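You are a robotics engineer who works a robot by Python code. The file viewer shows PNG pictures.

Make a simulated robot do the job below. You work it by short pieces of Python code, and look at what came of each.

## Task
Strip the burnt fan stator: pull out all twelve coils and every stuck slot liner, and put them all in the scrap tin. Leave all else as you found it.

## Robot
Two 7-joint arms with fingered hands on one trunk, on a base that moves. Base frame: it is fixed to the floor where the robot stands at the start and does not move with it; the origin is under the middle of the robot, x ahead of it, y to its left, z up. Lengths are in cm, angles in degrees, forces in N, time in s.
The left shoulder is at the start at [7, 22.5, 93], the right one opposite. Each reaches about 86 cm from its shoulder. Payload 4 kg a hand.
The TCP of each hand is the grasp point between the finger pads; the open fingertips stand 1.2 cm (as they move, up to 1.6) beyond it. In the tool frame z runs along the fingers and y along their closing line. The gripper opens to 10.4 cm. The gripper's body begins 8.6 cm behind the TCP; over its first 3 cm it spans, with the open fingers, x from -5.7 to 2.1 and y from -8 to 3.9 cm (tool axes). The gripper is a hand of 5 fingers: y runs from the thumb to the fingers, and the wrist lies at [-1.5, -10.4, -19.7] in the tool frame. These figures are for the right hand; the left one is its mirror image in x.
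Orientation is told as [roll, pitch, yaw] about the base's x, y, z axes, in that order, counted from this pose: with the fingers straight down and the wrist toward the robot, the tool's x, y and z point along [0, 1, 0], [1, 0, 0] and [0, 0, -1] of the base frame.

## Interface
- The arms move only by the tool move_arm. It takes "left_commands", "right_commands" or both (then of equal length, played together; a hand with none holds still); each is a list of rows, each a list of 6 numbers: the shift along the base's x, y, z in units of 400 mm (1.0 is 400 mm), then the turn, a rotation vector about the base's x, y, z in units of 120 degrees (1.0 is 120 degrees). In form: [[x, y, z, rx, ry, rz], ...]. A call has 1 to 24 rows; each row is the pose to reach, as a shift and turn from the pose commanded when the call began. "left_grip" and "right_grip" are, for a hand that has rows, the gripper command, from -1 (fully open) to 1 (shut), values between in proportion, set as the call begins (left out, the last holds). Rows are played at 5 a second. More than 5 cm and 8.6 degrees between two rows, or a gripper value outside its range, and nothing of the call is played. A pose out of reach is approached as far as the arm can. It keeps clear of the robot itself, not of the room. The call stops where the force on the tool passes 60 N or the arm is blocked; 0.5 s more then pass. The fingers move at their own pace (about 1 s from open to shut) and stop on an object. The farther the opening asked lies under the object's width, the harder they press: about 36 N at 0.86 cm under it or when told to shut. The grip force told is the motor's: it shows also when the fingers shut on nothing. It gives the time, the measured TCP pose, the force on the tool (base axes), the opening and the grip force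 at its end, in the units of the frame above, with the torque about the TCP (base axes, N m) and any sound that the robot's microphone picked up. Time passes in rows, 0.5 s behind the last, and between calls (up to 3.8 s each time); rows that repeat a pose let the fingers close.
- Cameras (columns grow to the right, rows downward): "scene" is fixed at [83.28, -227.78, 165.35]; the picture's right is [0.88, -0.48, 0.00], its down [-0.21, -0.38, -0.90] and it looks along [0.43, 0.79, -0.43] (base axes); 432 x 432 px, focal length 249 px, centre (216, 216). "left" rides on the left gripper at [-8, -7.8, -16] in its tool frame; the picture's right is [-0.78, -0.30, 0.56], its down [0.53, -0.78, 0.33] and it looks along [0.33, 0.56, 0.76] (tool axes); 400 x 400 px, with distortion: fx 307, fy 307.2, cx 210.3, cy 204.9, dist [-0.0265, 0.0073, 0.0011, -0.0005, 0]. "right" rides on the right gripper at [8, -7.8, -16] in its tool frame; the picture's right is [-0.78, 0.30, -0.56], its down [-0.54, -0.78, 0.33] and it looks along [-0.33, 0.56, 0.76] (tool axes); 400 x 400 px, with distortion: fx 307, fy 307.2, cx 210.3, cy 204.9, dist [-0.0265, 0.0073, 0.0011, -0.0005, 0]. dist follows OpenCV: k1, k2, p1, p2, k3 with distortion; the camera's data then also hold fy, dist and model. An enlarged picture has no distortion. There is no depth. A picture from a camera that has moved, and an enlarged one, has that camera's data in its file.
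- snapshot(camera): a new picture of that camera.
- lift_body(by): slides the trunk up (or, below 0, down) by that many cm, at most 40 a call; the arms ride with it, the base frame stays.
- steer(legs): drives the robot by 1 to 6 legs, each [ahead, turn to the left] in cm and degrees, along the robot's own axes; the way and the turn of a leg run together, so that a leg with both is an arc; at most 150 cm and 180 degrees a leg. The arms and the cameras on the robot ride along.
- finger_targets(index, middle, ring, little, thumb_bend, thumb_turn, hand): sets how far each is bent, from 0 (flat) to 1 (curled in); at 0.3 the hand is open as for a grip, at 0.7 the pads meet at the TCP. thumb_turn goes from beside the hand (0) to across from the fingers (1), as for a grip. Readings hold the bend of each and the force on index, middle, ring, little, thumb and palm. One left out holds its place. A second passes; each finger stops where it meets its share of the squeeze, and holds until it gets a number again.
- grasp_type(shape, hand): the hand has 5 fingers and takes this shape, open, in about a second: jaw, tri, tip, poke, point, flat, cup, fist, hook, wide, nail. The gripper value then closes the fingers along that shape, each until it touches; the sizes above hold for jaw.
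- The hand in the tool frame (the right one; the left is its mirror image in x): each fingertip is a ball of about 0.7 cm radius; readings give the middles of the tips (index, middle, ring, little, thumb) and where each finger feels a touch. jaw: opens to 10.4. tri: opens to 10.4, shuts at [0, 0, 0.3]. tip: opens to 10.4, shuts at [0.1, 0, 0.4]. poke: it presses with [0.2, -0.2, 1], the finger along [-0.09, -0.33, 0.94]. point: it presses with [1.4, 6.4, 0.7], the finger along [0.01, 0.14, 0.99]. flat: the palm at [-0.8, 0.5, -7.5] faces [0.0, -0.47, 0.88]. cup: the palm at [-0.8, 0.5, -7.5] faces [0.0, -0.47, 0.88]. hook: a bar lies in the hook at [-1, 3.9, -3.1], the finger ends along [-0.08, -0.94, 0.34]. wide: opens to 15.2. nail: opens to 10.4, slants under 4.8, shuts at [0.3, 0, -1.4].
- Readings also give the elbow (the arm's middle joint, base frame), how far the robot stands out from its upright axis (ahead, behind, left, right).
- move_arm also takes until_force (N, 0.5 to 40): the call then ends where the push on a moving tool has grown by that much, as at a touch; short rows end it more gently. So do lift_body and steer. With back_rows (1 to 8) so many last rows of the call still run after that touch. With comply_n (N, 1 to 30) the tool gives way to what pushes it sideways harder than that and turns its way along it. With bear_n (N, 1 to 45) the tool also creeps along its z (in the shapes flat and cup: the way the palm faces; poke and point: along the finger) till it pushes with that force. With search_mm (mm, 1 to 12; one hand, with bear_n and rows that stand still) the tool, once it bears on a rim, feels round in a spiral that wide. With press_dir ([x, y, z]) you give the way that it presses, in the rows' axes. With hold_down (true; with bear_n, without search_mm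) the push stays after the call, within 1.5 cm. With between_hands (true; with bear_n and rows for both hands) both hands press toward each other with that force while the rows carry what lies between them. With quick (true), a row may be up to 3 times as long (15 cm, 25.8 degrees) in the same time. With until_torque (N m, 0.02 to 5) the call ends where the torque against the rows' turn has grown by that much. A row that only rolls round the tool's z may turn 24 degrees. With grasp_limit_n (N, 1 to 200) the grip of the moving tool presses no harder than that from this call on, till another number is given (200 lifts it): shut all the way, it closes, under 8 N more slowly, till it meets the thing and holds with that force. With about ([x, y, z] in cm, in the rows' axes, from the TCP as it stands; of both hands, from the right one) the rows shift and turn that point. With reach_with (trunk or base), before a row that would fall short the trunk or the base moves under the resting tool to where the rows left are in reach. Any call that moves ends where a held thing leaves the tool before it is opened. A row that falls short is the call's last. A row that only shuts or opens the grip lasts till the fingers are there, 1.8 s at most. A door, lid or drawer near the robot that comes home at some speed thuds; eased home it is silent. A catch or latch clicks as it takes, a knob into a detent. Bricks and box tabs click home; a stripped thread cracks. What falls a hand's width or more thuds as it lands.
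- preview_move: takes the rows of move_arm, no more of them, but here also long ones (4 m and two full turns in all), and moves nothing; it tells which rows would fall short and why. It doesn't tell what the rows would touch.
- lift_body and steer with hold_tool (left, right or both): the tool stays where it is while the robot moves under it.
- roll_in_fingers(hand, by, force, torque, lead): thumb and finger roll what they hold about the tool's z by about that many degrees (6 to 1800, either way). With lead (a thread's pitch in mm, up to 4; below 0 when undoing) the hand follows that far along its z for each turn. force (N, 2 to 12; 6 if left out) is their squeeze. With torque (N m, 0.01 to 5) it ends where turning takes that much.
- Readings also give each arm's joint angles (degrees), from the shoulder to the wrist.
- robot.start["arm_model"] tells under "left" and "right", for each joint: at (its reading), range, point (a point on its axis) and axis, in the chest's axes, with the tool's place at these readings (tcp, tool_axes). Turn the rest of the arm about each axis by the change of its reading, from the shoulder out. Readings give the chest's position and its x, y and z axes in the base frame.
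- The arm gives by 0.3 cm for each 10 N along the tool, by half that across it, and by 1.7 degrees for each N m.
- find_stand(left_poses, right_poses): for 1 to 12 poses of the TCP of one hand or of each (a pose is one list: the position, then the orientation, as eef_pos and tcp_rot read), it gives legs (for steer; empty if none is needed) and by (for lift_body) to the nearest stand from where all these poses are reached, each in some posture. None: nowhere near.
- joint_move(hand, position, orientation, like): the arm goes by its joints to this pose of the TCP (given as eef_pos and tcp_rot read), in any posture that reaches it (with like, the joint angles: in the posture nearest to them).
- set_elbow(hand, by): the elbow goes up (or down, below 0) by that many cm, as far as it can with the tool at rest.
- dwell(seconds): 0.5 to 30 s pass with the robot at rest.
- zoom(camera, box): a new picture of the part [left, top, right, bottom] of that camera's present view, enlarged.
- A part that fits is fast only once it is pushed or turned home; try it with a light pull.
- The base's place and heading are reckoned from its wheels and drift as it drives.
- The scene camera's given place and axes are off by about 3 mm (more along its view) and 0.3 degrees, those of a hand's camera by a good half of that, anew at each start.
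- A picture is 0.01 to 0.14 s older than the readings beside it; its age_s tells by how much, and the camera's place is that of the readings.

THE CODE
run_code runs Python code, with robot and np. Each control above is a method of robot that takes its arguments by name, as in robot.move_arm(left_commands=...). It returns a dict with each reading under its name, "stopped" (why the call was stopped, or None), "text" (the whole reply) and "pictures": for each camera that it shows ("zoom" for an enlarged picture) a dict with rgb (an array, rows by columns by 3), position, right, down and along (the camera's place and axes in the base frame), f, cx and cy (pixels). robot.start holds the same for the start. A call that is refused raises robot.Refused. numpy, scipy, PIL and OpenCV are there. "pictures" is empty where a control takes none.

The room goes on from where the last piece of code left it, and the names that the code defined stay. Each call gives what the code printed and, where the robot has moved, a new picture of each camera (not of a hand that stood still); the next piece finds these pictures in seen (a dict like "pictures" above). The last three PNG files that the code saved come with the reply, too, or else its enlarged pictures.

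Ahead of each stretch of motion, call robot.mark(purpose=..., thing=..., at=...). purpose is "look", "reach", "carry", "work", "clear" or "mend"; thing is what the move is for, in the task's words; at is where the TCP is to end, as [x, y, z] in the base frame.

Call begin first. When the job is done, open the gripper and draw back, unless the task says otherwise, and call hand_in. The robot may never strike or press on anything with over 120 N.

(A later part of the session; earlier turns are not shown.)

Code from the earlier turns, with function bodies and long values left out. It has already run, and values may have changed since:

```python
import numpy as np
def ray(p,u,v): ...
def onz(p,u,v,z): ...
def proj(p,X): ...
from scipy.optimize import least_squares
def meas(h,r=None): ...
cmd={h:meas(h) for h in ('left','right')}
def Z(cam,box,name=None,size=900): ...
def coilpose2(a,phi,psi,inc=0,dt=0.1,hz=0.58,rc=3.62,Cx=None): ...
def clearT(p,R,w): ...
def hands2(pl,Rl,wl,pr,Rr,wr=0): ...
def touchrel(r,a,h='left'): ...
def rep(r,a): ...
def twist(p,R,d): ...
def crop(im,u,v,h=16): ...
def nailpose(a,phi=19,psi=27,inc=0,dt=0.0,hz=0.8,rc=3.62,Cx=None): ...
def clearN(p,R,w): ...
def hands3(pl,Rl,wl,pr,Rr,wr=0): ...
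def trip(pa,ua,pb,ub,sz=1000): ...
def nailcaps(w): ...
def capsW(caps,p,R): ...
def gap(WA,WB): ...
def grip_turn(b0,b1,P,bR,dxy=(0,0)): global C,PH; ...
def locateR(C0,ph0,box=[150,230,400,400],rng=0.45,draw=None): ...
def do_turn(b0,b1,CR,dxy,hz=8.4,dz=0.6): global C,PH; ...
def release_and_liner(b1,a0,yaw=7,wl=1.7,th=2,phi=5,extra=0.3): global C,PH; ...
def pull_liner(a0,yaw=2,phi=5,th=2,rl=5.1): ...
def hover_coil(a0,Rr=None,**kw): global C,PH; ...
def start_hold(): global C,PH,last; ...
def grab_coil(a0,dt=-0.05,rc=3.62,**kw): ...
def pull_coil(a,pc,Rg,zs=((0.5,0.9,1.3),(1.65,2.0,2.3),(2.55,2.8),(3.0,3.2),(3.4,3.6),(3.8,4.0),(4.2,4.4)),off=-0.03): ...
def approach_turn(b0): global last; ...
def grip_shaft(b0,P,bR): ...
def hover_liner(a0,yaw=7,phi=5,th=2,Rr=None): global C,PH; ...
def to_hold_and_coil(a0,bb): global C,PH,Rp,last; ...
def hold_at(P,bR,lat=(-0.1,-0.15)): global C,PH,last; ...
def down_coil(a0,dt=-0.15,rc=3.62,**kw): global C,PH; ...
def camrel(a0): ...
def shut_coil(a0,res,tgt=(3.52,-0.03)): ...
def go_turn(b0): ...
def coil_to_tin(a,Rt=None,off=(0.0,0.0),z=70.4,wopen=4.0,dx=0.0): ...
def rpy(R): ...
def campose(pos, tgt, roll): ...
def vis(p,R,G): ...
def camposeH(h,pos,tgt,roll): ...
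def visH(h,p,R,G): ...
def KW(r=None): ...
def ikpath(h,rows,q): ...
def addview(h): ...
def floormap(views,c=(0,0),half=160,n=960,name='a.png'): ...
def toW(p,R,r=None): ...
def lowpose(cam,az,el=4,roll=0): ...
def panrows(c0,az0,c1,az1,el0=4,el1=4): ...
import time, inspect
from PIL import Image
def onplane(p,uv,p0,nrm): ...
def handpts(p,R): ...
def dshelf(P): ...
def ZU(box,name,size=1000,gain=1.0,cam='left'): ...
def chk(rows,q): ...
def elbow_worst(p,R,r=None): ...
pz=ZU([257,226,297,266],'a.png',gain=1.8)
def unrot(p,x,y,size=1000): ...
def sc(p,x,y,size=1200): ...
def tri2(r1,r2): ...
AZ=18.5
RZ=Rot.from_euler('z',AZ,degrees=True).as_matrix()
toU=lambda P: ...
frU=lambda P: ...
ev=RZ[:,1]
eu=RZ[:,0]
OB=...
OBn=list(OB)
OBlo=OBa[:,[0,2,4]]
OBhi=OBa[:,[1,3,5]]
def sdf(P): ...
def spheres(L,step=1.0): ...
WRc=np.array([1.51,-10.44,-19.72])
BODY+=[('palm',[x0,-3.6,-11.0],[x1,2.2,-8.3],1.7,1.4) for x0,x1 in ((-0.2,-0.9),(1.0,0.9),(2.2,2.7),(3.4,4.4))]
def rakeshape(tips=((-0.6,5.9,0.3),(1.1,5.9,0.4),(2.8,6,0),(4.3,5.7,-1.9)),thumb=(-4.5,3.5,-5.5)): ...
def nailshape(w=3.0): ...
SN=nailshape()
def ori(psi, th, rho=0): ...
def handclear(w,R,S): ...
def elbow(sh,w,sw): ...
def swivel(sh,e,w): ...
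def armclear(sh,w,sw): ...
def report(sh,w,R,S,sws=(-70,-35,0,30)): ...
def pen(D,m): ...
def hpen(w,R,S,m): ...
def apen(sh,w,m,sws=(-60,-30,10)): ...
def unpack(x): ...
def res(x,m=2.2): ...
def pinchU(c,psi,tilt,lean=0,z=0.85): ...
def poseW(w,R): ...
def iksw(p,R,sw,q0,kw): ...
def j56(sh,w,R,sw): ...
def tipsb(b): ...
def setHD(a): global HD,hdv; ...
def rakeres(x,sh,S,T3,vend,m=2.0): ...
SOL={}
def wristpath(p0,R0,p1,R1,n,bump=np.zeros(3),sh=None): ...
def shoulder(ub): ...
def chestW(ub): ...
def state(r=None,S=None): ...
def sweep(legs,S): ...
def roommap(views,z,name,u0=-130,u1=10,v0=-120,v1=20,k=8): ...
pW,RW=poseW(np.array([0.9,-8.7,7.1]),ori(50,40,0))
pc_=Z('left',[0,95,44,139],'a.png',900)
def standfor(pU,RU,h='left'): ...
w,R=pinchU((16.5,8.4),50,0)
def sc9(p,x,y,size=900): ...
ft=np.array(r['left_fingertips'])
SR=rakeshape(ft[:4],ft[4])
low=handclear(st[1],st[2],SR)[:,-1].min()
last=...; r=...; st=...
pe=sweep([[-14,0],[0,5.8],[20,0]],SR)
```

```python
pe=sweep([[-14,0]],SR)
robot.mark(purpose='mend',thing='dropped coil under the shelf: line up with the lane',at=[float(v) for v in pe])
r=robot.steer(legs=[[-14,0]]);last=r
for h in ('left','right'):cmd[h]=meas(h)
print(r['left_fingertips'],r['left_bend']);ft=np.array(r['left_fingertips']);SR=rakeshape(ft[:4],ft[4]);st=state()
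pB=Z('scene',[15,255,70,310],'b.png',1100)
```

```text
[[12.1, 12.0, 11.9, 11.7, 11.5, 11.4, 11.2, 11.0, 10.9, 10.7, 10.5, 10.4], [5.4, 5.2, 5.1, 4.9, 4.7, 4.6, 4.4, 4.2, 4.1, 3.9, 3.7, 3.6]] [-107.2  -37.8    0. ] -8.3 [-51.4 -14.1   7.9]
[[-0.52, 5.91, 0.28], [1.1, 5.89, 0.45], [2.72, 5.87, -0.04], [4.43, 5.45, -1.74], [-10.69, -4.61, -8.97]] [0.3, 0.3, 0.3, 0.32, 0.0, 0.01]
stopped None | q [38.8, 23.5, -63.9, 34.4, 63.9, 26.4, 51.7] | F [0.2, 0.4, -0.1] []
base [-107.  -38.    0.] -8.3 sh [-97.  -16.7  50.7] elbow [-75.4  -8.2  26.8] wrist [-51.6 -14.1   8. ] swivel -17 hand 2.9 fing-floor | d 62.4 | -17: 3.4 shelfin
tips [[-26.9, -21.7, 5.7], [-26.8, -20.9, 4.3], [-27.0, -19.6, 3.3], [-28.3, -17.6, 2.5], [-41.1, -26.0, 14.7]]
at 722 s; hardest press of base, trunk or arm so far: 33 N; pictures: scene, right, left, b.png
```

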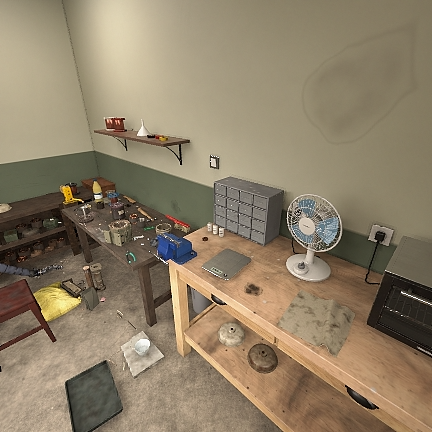

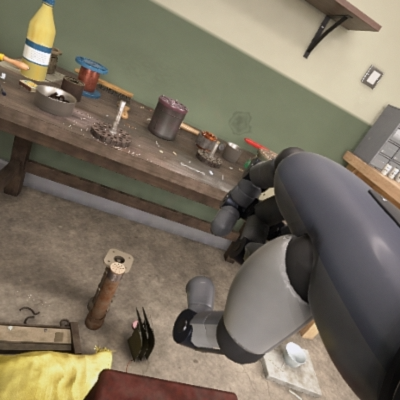

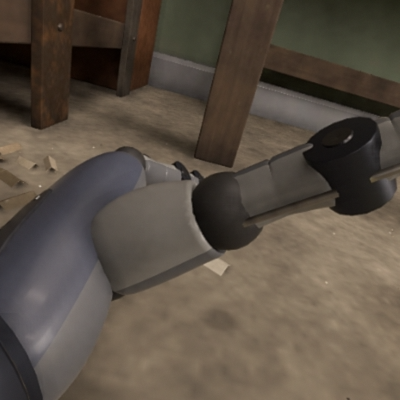

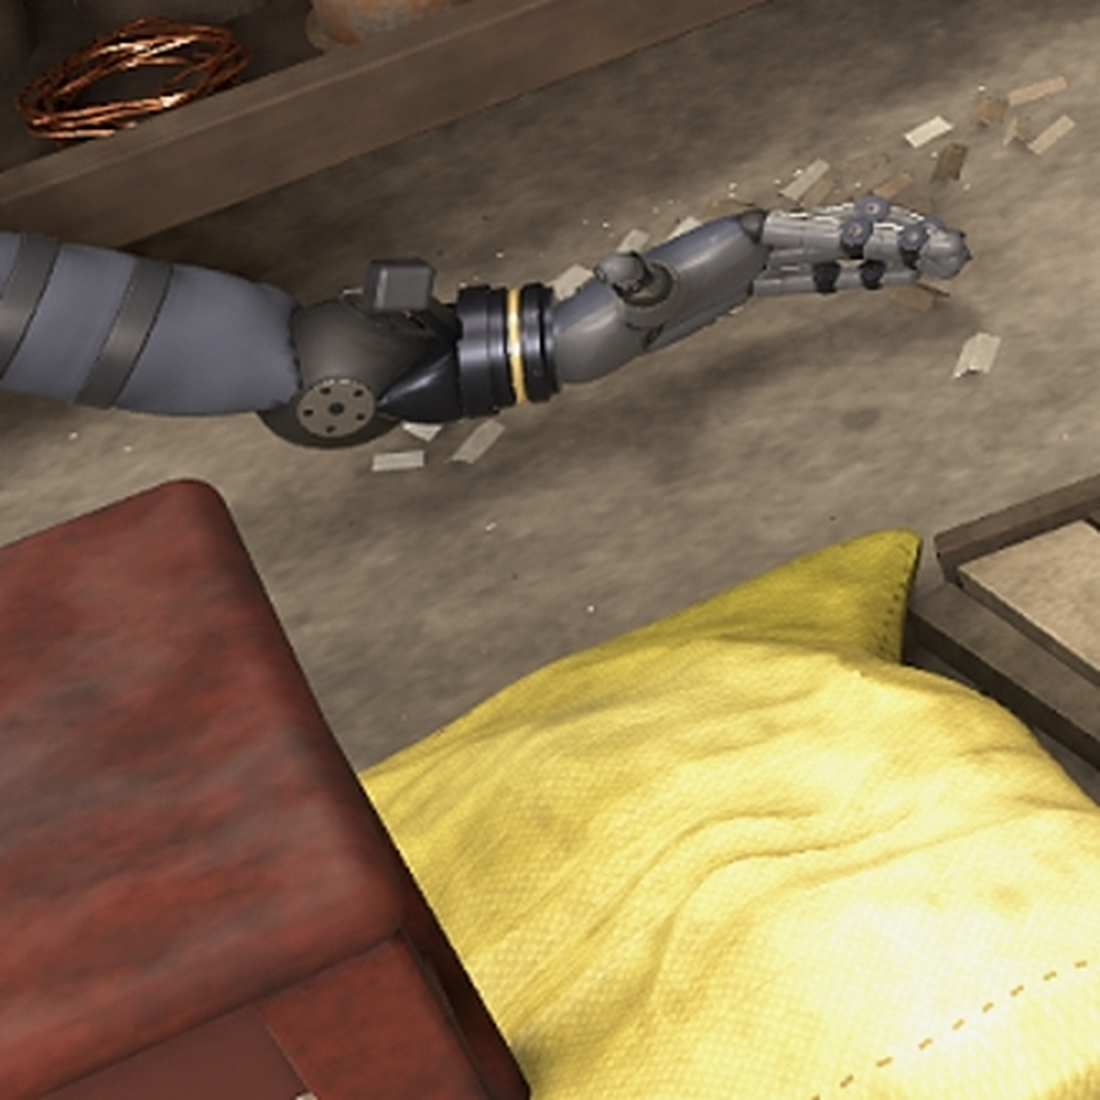

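```python
sh_,w_,R_,sw_=st;S_=rakeshape(ft[:4],(-4.5,2,-5.5))
pe=sweep([[0,5.5],[19,0]],S_)
robot.mark(purpose='mend',thing='dropped coil under the shelf: drive up to the lane',at=[float(v) for v in pe])
r=robot.finger_targets(thumb_bend=0.9,hand='left');last=r;print(r['left_fingertips'][4],r['left_bend'])
r=robot.steer(legs=[[0,5.5],[19,0]]);last=r
for h in ('left','right'):cmd[h]=meas(h)
print(r['left_fingertips'],r['left_bend']);ft=np.array(r['left_fingertips']);SR=rakeshape(ft[:4],ft[4]);st=state()
lC=Z('left',[0,0,400,400],'a.png',1100)
```

```text
[[10.0, 9.5, 9.1, 8.6, 8.2, 7.8, 7.4, 6.9, 6.5, 6.1, 5.7, 5.3, 5.3, 5.4, 5.5, 5.6, 5.6, 5.7, 5.8, 5.9, 5.9, 6.0, 6.1, 6.2], [3.1, 2.9, 2.6, 2.4, 2.2, 1.9, 1.7, 1.4, 1.2, 1.0, 0.7, 0.5, 0.6, 0.7, 0.7, 0.8, 0.9, 1.0, 1.1, 1.1, 1.2, 1.3, 1.4, 1.4]] [-88. -39.   0.] -2.799999999999997 [-35.2  -9.8   8. ]
[-6.36, 3.62, -5.26] [0.3, 0.3, 0.3, 0.3, 0.92, 0.21]
[[-0.52, 5.91, 0.28], [1.1, 5.89, 0.45], [2.72, 5.87, -0.04], [4.39, 5.78, -2.0], [-5.82, 3.82, -5.2]] [0.3, 0.3, 0.3, 0.3, 0.96, 0.17]
stopped None | q [38.8, 23.5, -64.0, 34.3, 63.8, 26.5, 51.9] | F [1.0, 0.2, 0.1] []
base [-88.  -38.5   0. ] -2.5 sh [-79.9 -16.6  50.6] elbow [-59.1  -6.3  27. ] wrist [-35.   -9.8   7.9] swivel -17 hand 2.9 palm-floor | d 62.4 | -17: 1.3 shelfin
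tips [[-9.7, -14.9, 5.7], [-9.6, -14.0, 4.3], [-10.0, -12.8, 3.2], [-11.4, -10.6, 2.8], [-14.6, -15.7, 11.8]]
at 726 s; hardest press of base, trunk or arm so far: 33 N; pictures: scene, right, left, a.png
```

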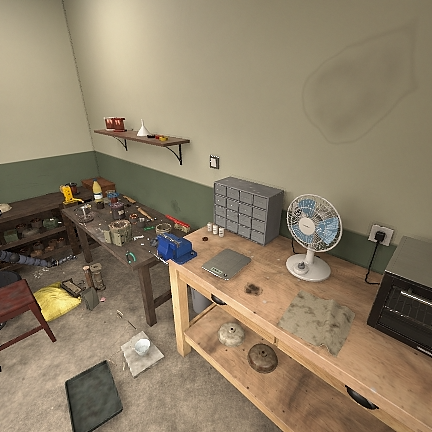

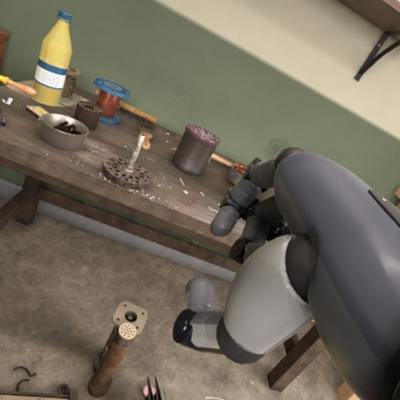

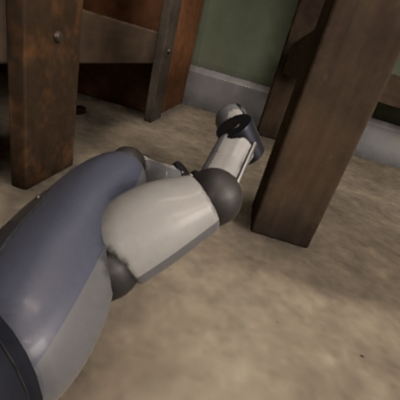

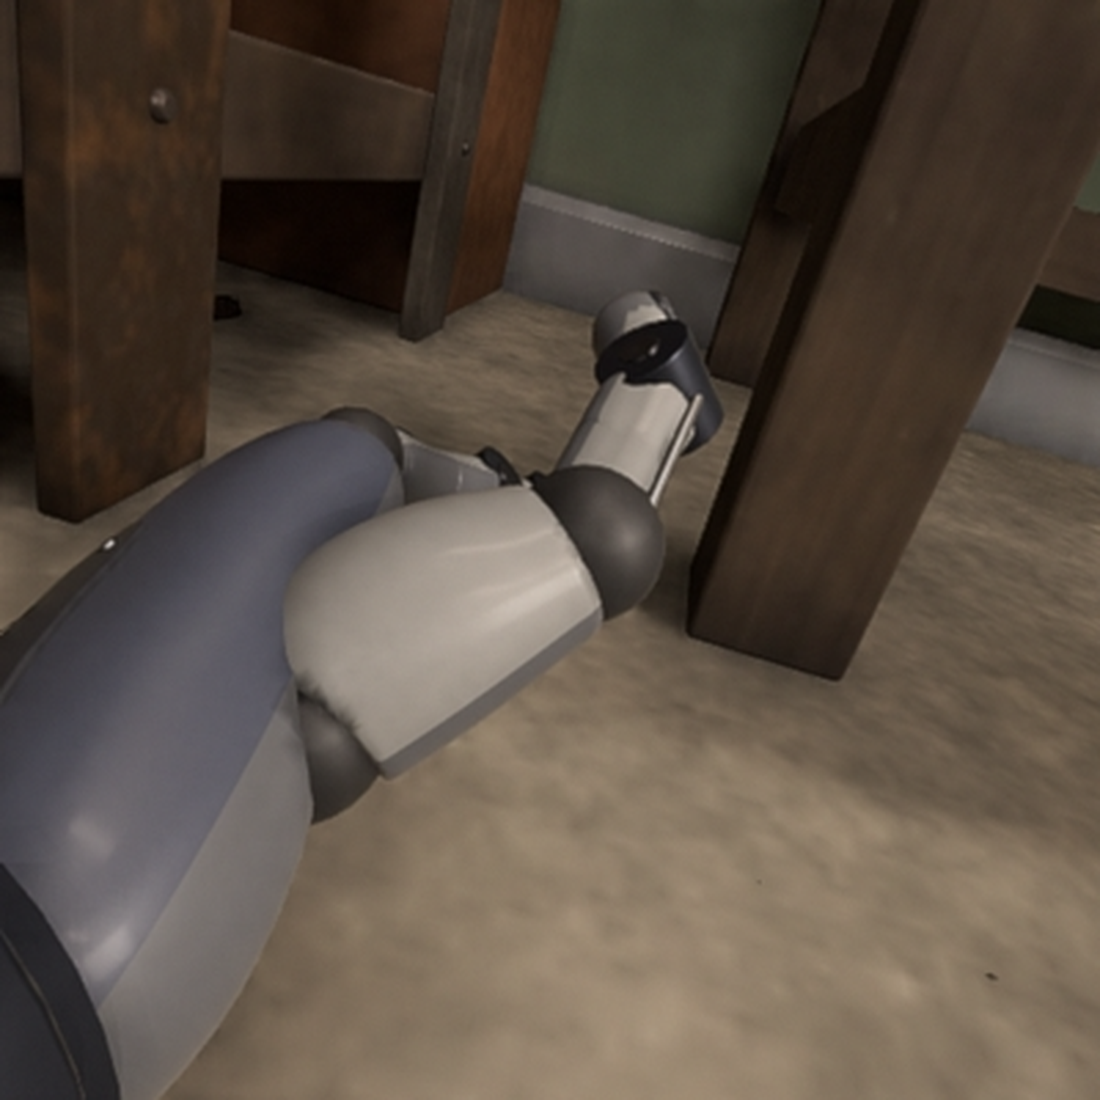

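```python
F1={'postBL':(38,510),'postL':(76,521),'postR':(204,455),'legFL':(690,636),'legFR':(840,680),'legBL':(691,572),'endBL':(400,335),'endL':(415,342),'endR':(444,327),'crown':(243,315)}
for k_,xy in F1.items(): print(k_,toU(onz(lC,*sc9(lC,*xy,1100),0)).round(1))
print('cam',toU(lC['position']).round(1))
for xy in [(222,179),(421,180),(231,30),(434,93),(10,178)]: print(xy,[toU(onplane(lC,sc9(lC,*xy,1100),frU((0,v_,0)),ev)).round(1).tolist() for v_ in (0,0.7)])
za=Z('left',[0,90,110,200],'a.png',1100);zb=Z('left',[225,170,335,280],'b.png',1100);zc_=Z('left',[70,40,180,150],'c.png',1100)
for n_,p_ in (('a.png',za),('b.png',zb),('c.png',zc_)):
    Image.fromarray((255*(p_['rgb']/255.)**0.55).astype(np.uint8)).resize((1100,1100),Image.LANCZOS).save(n_)
```

```text
postBL [-8.   1.3  0. ]
postL [-8.   0.1  0. ]
postR [-0.7 -0.1 -0. ]
legFL [ -3.4 -20.4   0. ]
legFR [ -3.3 -26.2   0. ]
legBL [  2.1 -20.4   0. ]
endBL [26.3  1.1  0. ]
endL [25.7 -0.2  0. ]
endR [32.3 -0.3 -0. ]
crown [20.   9.2  0. ]
cam [-30.3 -16.2  14.6]
(222, 179) [[-0.4, -0.0, 10.4], [0.9, 0.7, 10.2]]
(421, 180) [[22.0, 0.0, 10.4], [24.3, 0.7, 10.2]]
(231, 30) [[-0.4, 0.0, 14.9], [0.9, 0.7, 14.9]]
(434, 93) [[21.8, 0.0, 15.0], [24.1, 0.7, 15.0]]
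(10, 178) [[-10.2, -0.0, 10.3], [-9.3, 0.7, 10.2]]
at 726 s; hardest press of base, trunk or arm so far: 33 N; pictures: a.png, b.png, c.png
```

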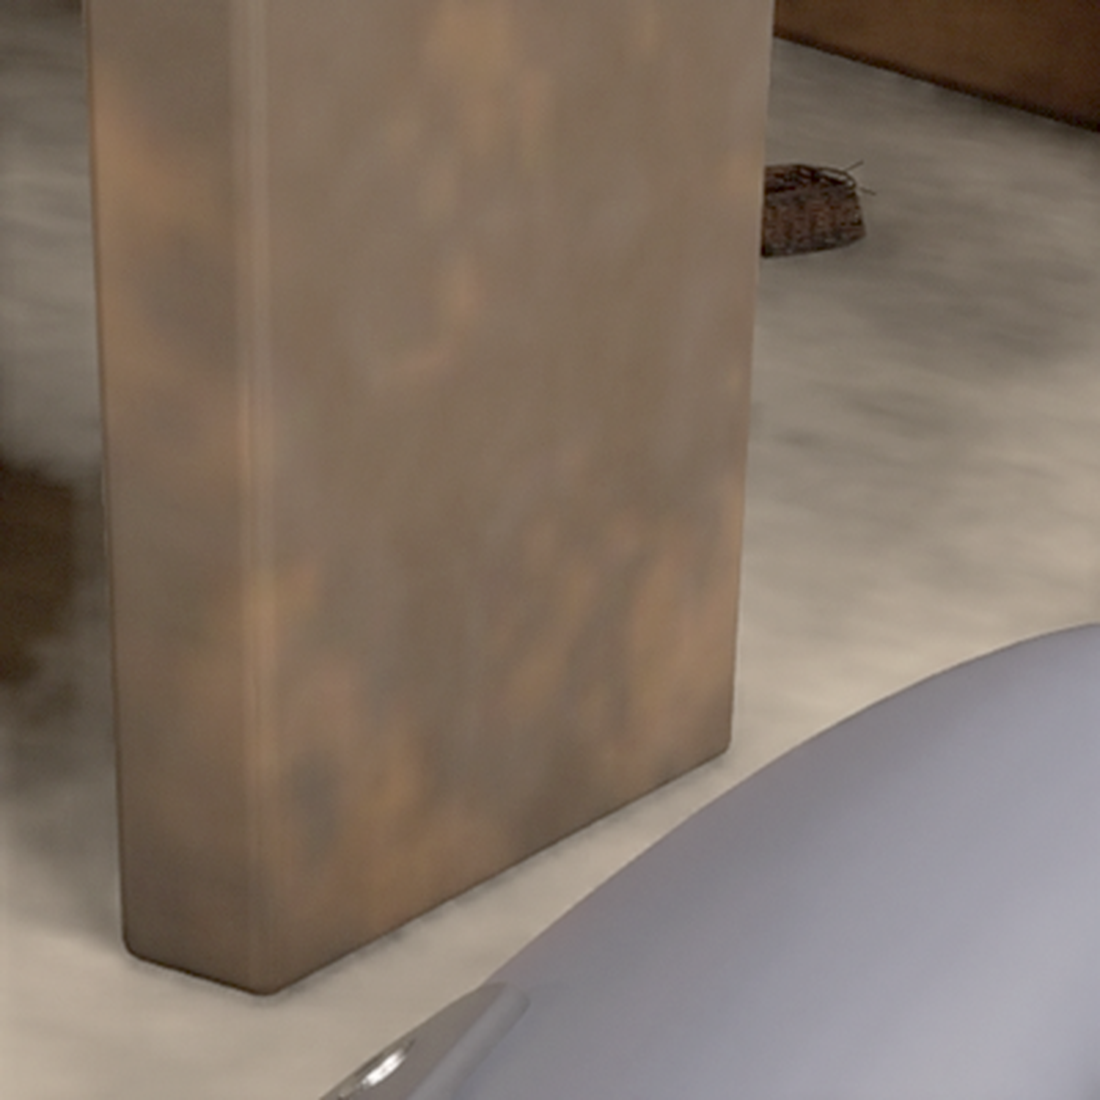

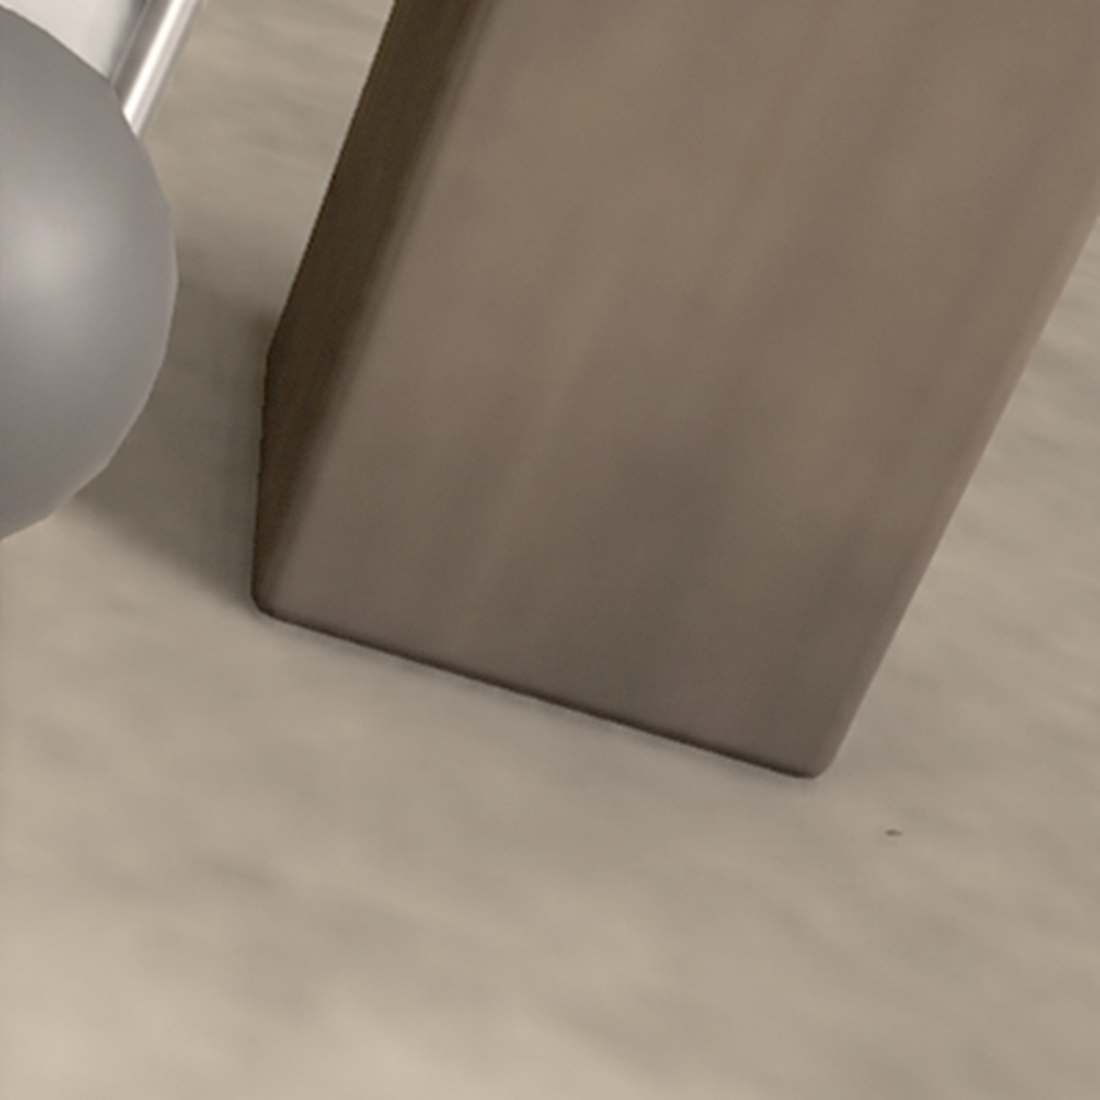

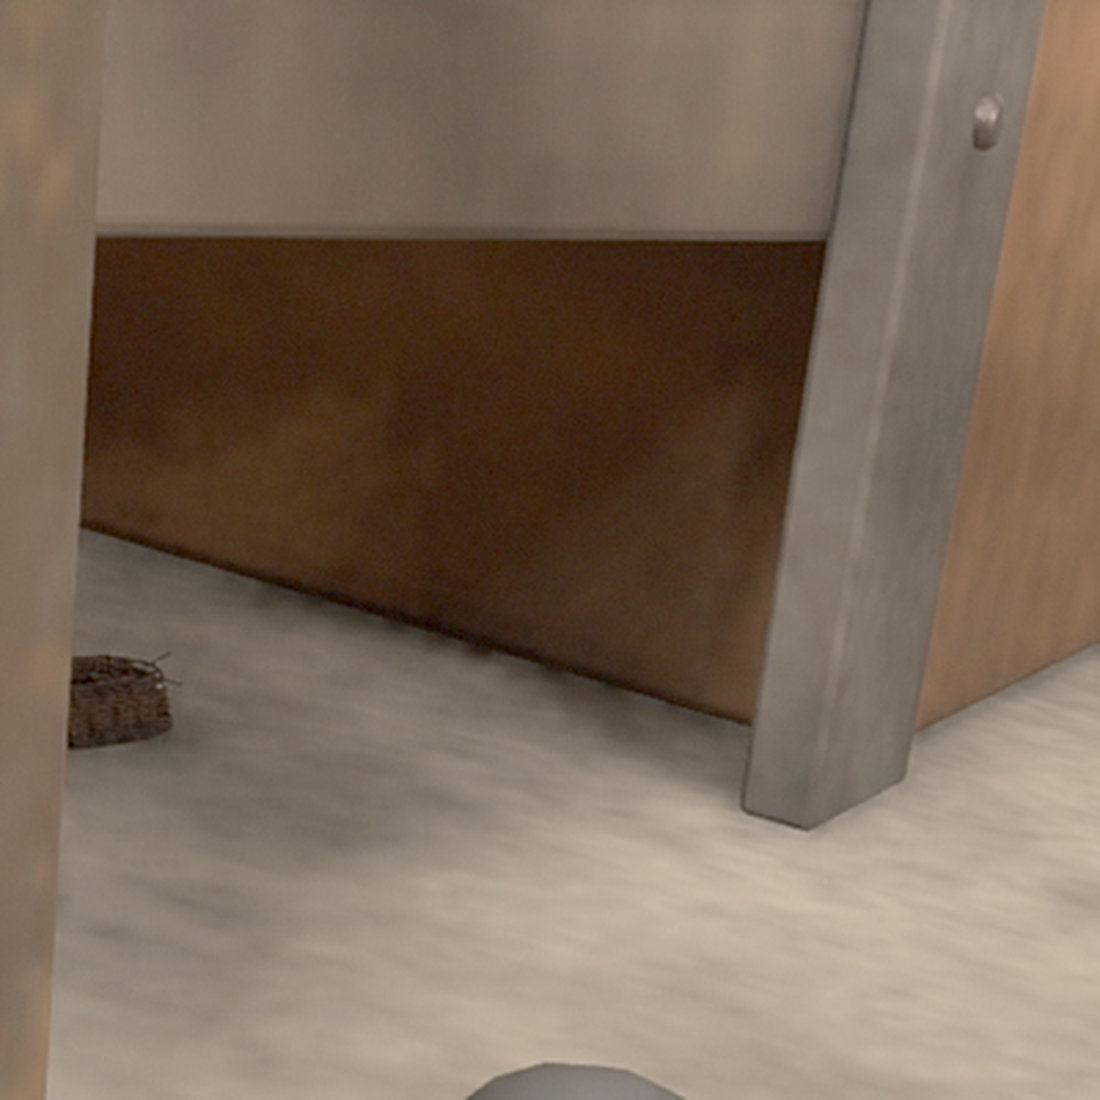

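```python
def setOB(du=0,dv=0,post=(-8,-0.7),pv=0.0,legv=-20.4,legu=(-3.4,2.4),endu=25.7,rz=10.0):
    global OB,OBn,OBlo,OBhi
    rv=pv+1.2
    OB={'rail':(-120,31,rv,40,rz,14.9),'shelfin':(-120,31,rv+1,40,14.9,35),'mid':(-120,31,rv,40,35,58),'top':(-120,31,pv,40,57,63),'post':(post[0],post[1],pv,rv,-5,58),'end':(endu,endu+7,pv-0.2,rv,-5,58),'cab':(endu+7,60,pv+0.4,60,-5,75),
    'leg':(legu[0],legu[1],legv-5.8,legv,-5,61),'side':(legu[1],44,legv-4.7,legv-1.2,13.8,20),'ttop':(-11.7,50,-150,legv+3.2,61.3,65),'apron':(-2.5,45,-140,legv-0.9,53,61.5)}
    OBn=list(OB);OBa=np.array([OB[k] for k in OBn])+[du,du,dv,dv,0,0];OBlo=OBa[:,[0,2,4]];OBhi=OBa[:,[1,3,5]]
setOB()
def rakeshape(tips,thumb=(-5.8,3.8,-5.2)):
    L=list(BODY)
    for x,t in zip((-0.9,0.9,2.7,4.5),tips):
        m=np.array([x,2.4,-8.1]);t=np.array(t,float);d=t-m;n=np.array([0,d[2],-d[1]]);n/=np.linalg.norm(n)
        a=m+0.5*d+1.2*n;b=m+0.78*d+0.9*n
        L+=[('fing',m,a,1.0,0.9),('fing',a,b,0.85,0.75),('tip',b,t,0.75,0.7)]
    L+=[('thumb',[-1.5,-3.3,-10],[-5.2,-2.2,-8.6],1.6,1.15),('thumb',[-5.2,-2.2,-8.6],[-6.7,1.4,-6.3],1.1,1.0),('thumb',[-6.7,1.4,-6.3],thumb,0.9,0.8)]
    return spheres(L)
SR=rakeshape(ft[:4]);T3=ft[:3].copy()
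tc=np.array([[-5.2,-2.2,-8.6],[-6.7,1.4,-6.3],[-5.8,3.8,-5.2]]);p_,R_=meas('left');print('thumb model in picture',(proj(lC,tc@R_.T+p_)*2.75).round())
COIL=np.array([18.7,10.1,0.45]);RK0=COIL+2.4*np.array([np.cos(np.radians(62)),np.sin(np.radians(62)),0])
t0=time.time();J5M=150;DMAX=62.4
for us in (-43,-41,-39):
    sh=np.array([us,-16.7,50.6])
    x0=np.ravel([np.array([4.5,-8,9,54,35,0])*(1-s)+np.array([7,-15,19,60,5,0])*s for s in np.linspace(0,1,6)])
    s_=least_squares(rakeres,x0,args=(sh,SR,T3,-0.5),max_nfev=14);Xr=s_.x.reshape(-1,6);SOL[us]=Xr
    print(us,round(s_.cost,1),round(time.time()-t0))
    for y in Xr: print('  ',y.round(1),(ori(*y[3:])@(T3[1]-WRc)+y[:3]).round(1),report(sh,y[:3],ori(*y[3:]),SR,(-80,-55,-25)),np.round(j56(sh,y[:3],ori(*y[3:]),-55)))
```

```text
thumb model in picture [[614. 525.]
 [693. 352.]
 [631. 331.]]
-43 11.3 11
   [ 1.7 -4.9  8.3 44.6 34.3  0.5] [19.7 12.2  0.8] hand 1.0 flange-rail | d 62.7 | -80: 1.8 post -55: 1.5 post -25: 0.9 post [108.  37.]
   [ 1.8 -8.2  8.2 48.1 34.4  0.5] [18.7 10.   0.8] hand 1.9 fing-floor | d 62.2 | -80: 4.9 post -55: 4.3 post -25: 2.6 shelfin [115.  44.]
   [  2.7 -11.9   8.4  53.2  34.    0.4] [17.9  7.7  0.8] hand 1.9 fing-floor | d 62.4 | -80: 4.1 leg -55: 4.9 leg -25: 4.5 shelfin [120.  52.]
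   [  3.6 -14.4  10.2  56.2  29.7   0.5] [17.4  5.4  0.8] hand 2.0 fing-floor | d 61.7 | -80: 2.0 leg -55: 2.5 leg -25: 2.5 leg [131.  57.]
   [  3.9 -15.1  14.   56.   20.4   3.1] [16.9  3.2  0.8] hand 1.5 palm-rail | d 59.5 | -80: 1.6 leg -55: 2.0 leg -25: 1.9 shelfin [146.  61.]
   [  5.4 -15.7  17.5  58.7  10.6   7.9] [16.3  0.8  0.8] hand 1.3 cam-side | d 58.7 | -80: 1.1 leg -55: 1.7 leg -25: 1.2 shelfin [160.  67.]
-41 10.5 21
   [ 2.9 -6.1  7.5 48.5 36.   0.4] [19.8 12.4  0.8] hand 1.9 flange-rail | d 62.4 | -80: 3.0 post -55: 2.6 post -25: 1.7 post [110.  42.]
   [ 3.6 -9.6  7.5 52.8 36.   0.4] [19.1 10.1  0.8] hand 1.9 fing-floor | d 62.4 | -80: 6.0 leg -55: 5.5 post -25: 3.5 shelfin [115.  50.]
   [  4.4 -12.7   7.9  56.5  35.1   0.4] [18.5  7.9  0.8] hand 1.9 fing-floor | d 62.4 | -80: 3.4 leg -55: 4.1 leg -25: 4.3 leg [121.  56.]
   [  4.8 -14.7  10.2  57.8  29.8   0.6] [18.1  5.6  0.8] hand 2.0 fing-floor | d 61.1 | -80: 1.8 leg -55: 2.5 leg -25: 2.6 leg [132.  60.]
   [  5.4 -15.4  14.   58.2  20.5   2.7] [17.7  3.3  0.8] hand 1.5 palm-rail | d 59.2 | -80: 1.3 leg -55: 2.0 leg -25: 1.6 shelfin [146.  64.]
   [  7.2 -16.1  17.6  61.3  10.5   6.9] [17.2  1.   0.8] hand 1.4 cam-side | d 58.4 | -80: 0.8 leg -55: 1.6 leg -25: 1.1 shelfin [160.  70.]
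-39 11.3 33
   [ 5.6 -8.2  7.8 56.3 35.3  0.5] [19.9 12.4  0.8] hand 1.9 fing-floor | d 62.4 | -80: 5.1 post -55: 4.3 post -25: 2.8 post [117.  51.]
   [  6.2 -11.    7.9  58.9  35.    0.5] [19.5 10.1  0.8] hand 1.9 fing-floor | d 62.4 | -80: 4.5 leg -55: 5.6 leg -25: 4.1 shelfin [121.  56.]
   [  6.3 -13.3   8.6  59.7  33.6   0.4] [19.2  7.9  0.8] hand 1.9 fing-floor | d 61.9 | -80: 2.8 leg -55: 3.7 leg -25: 4.1 leg [126.  60.]
   [  6.3 -14.8  10.6  59.4  28.9   0.6] [18.9  5.7  0.8] hand 2.0 palm-rail | d 60.5 | -80: 1.8 leg -55: 2.4 leg -25: 2.9 shelfin [134.  63.]
   [  7.2 -15.7  14.1  60.4  20.1   2.5] [18.6  3.4  0.8] hand 1.6 palm-rail | d 58.9 | -80: 1.1 leg -55: 1.9 leg -25: 1.4 shelfin [147.  67.]
   [  8.9 -16.3  17.6  63.5  10.5   6.1] [18.3  1.1  0.8] hand 1.4 cam-side | d 58.2 | -80: 0.6 leg -55: 1.7 side -25: 1.0 shelfin [160.  72.]
at 726 s; hardest press of base, trunk or arm so far: 33 N; pictures: none, as the robot has not moved
```

```python
sh_,w_,R_,sw_=st
pe=sweep([[0,1.8],[39.5,0]],SR)
robot.mark(purpose='mend',thing='dropped coil under the shelf: hand through the lane',at=[float(v) for v in pe])
r=robot.steer(legs=[[0,1.8],[39.5,0]],until_force=8);last=r
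for h in ('left','right'):cmd[h]=meas(h)
st=state();print(r['robot x, y, heading'],r['chest position'],r['chest axes'])
lD=Z('left',[0,0,400,400]);Image.fromarray((255*(lD['rgb']/255.)**0.6).astype(np.uint8)).resize((1100,1100),Image.LANCZOS).save('a.png')
pB=Z('scene',[0,200,130,330],'b.png',1100)
```

```text
[[7.2, 7.1, 7.0, 6.8, 6.7, 6.6, 6.4, 6.3, 6.1, 6.0, 5.9, 5.7, 5.8, 5.6, 5.2, 4.8, 4.6, 4.6, 4.7, 3.9, 3.3, 3.3, 3.5, 4.4], [2.9, 2.8, 2.7, 2.7, 2.6, 2.5, 2.4, 2.4, 2.3, 2.2, 2.1, 2.1, 2.1, 2.2, 2.2, 2.2, 2.3, 2.3, 2.4, 2.4, 2.4, 2.5, 2.5, 2.6]] [-48.5 -39.    0. ] -0.6999999999999997 [ 3.6 -8.6  7.9]
stopped stopped in leg 2: the robot was blocked (the scanner: something stands in the base's way); the commanded pose is now the measured one | q [38.8, 23.5, -64.0, 34.3, 63.8, 26.5, 51.9] | F [0.0, 0.3, 0.4] []
base [-62.4 -39.3   0. ] -1.2 sh [-54.9 -16.9  50.5] elbow [-34.8  -5.6  26.7] wrist [-10.3  -8.5   7.8] swivel -18 hand 2.8 fing-floor | d 62.3 | -18: 2.4 shelfin
tips [[15.1, -12.9, 5.6], [15.1, -12.0, 4.2], [14.7, -10.8, 3.1], [13.3, -8.7, 2.7], [10.3, -14.0, 11.6]]
[15.81, 4.42, 17.3] [15.81, 4.54, 50.53] [[0.9536, 0.301, -0.0001], [-0.301, 0.9536, 0.0], [0.0001, 0.0, 1.0]]
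at 735 s; hardest press of base, trunk or arm so far: 33 N; pictures: scene, right, left, a.png, b.png
```

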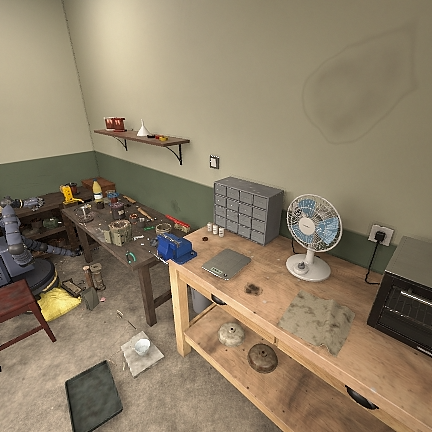

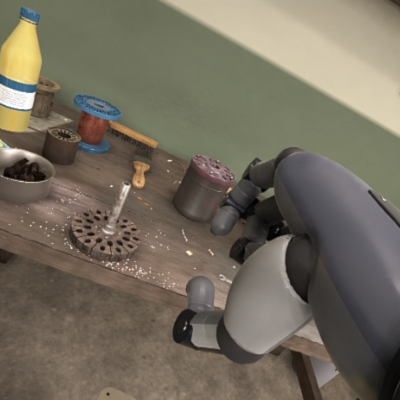

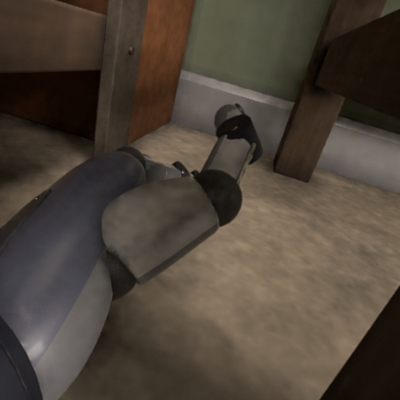

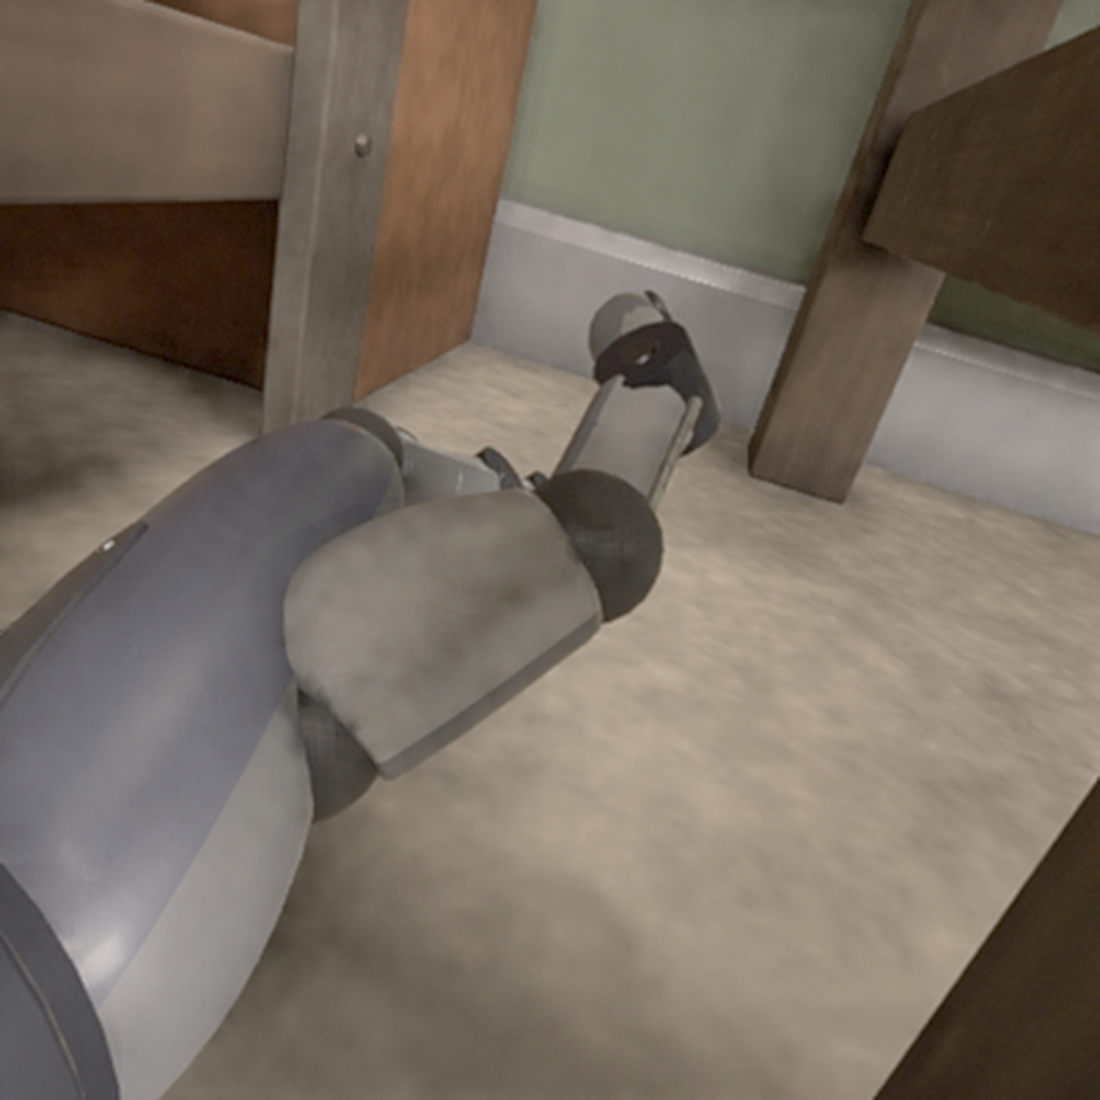

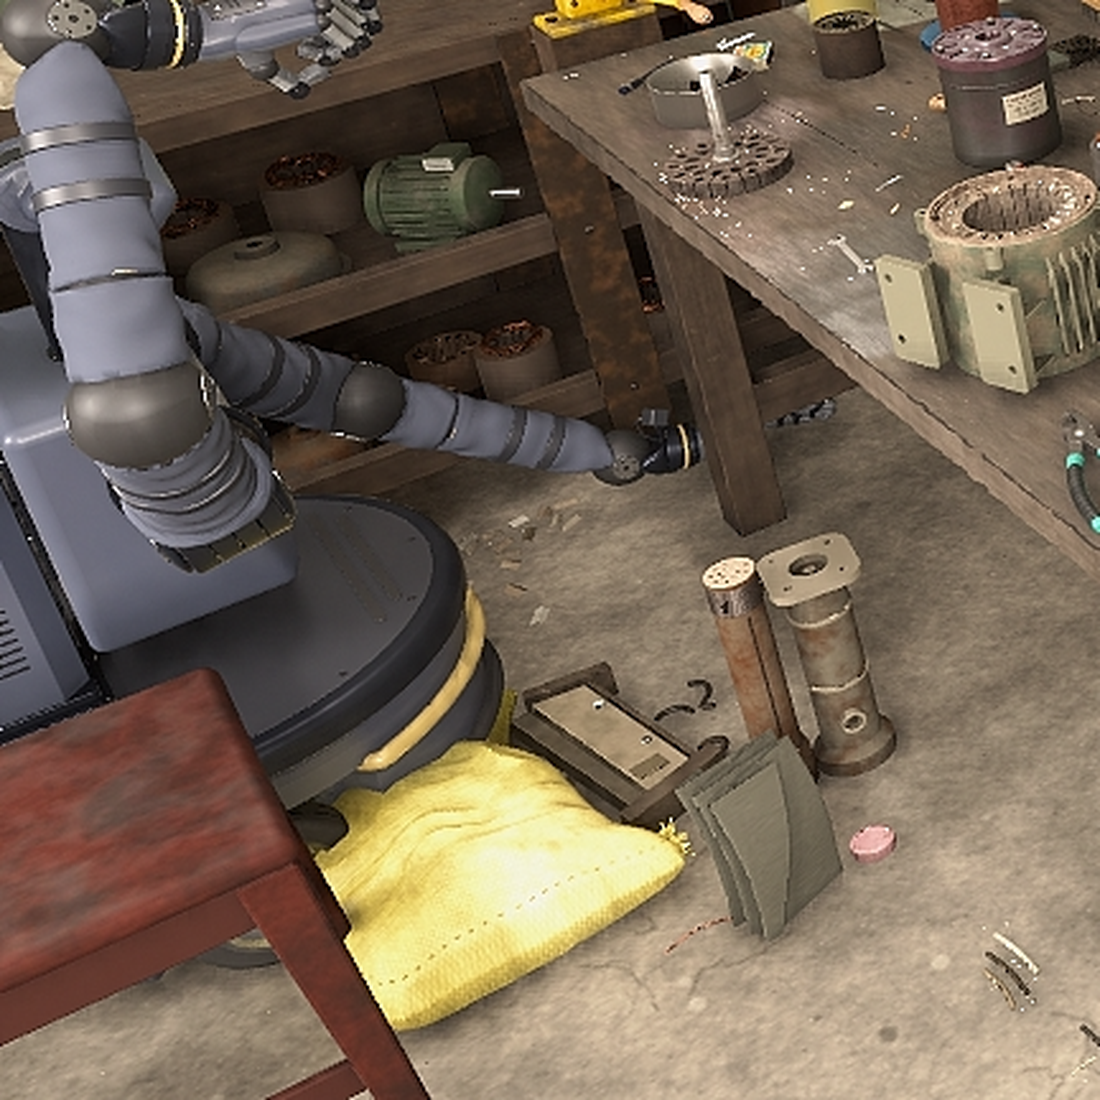

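```python
pA_=Z('scene',[45,270,85,310],'a.png',1100)
pB_=Z('scene',[0,270,75,345],'b.png',1100)
pC_=Z('scene',[0,290,100,390],'c.png',1100)
for nm,xy,z_ in [('box corner',(512,725),0),('box corner top',(522,697),4.5),('box far top',(606,662),4.5),('seat corner FL',(212,668),45),('seat edge',(0,742),45),('seat FR',(297,852),45)]:
    print(nm,toU(onz(pB,*sc9(pB,*xy,1100),z_)).round(1))
for nm,xy in [('rear leg L',(749,472)),('rear leg R',(843,503)),('cab wall',(471,341))]: print(nm,toU(onz(lD,*sc9(lD,*xy,1100),0)).round(1))
for xy in [(265,390),(272,300),(294,47)]: print('end post edge',toU(onplane(lD,sc9(lD,*xy,1100),frU((25.7,0,0)),eu)).round(1))
for xy in [(1100,778),(874,1099)]: print('leg edge',toU(onplane(lD,sc9(lD,*xy,1100),frU((2.4,0,0)),eu)).round(1))
```

```text
box corner [-37.2 -42.2   0. ]
box corner top [-35.7 -44.4   4.5]
box far top [-27.  -45.    4.5]
seat corner FL [-61.8 -80.3  45. ]
seat edge [-76.2 -78.4  45. ]
seat FR [ -63.  -110.7   45. ]
rear leg L [ 43.6 -20.8   0. ]
rear leg R [ 43.2 -26.6   0. ]
cab wall [54.7  0.4  0. ]
end post edge [25.7  1.1  2.6]
end post edge [25.7  1.1  6.2]
end post edge [25.7  1.2 14.9]
leg edge [  2.4 -20.4  10.1]
leg edge [  2.4 -20.4   4.2]
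at 735 s; hardest press of base, trunk or arm so far: 33 N; pictures: a.png, b.png, c.png
```

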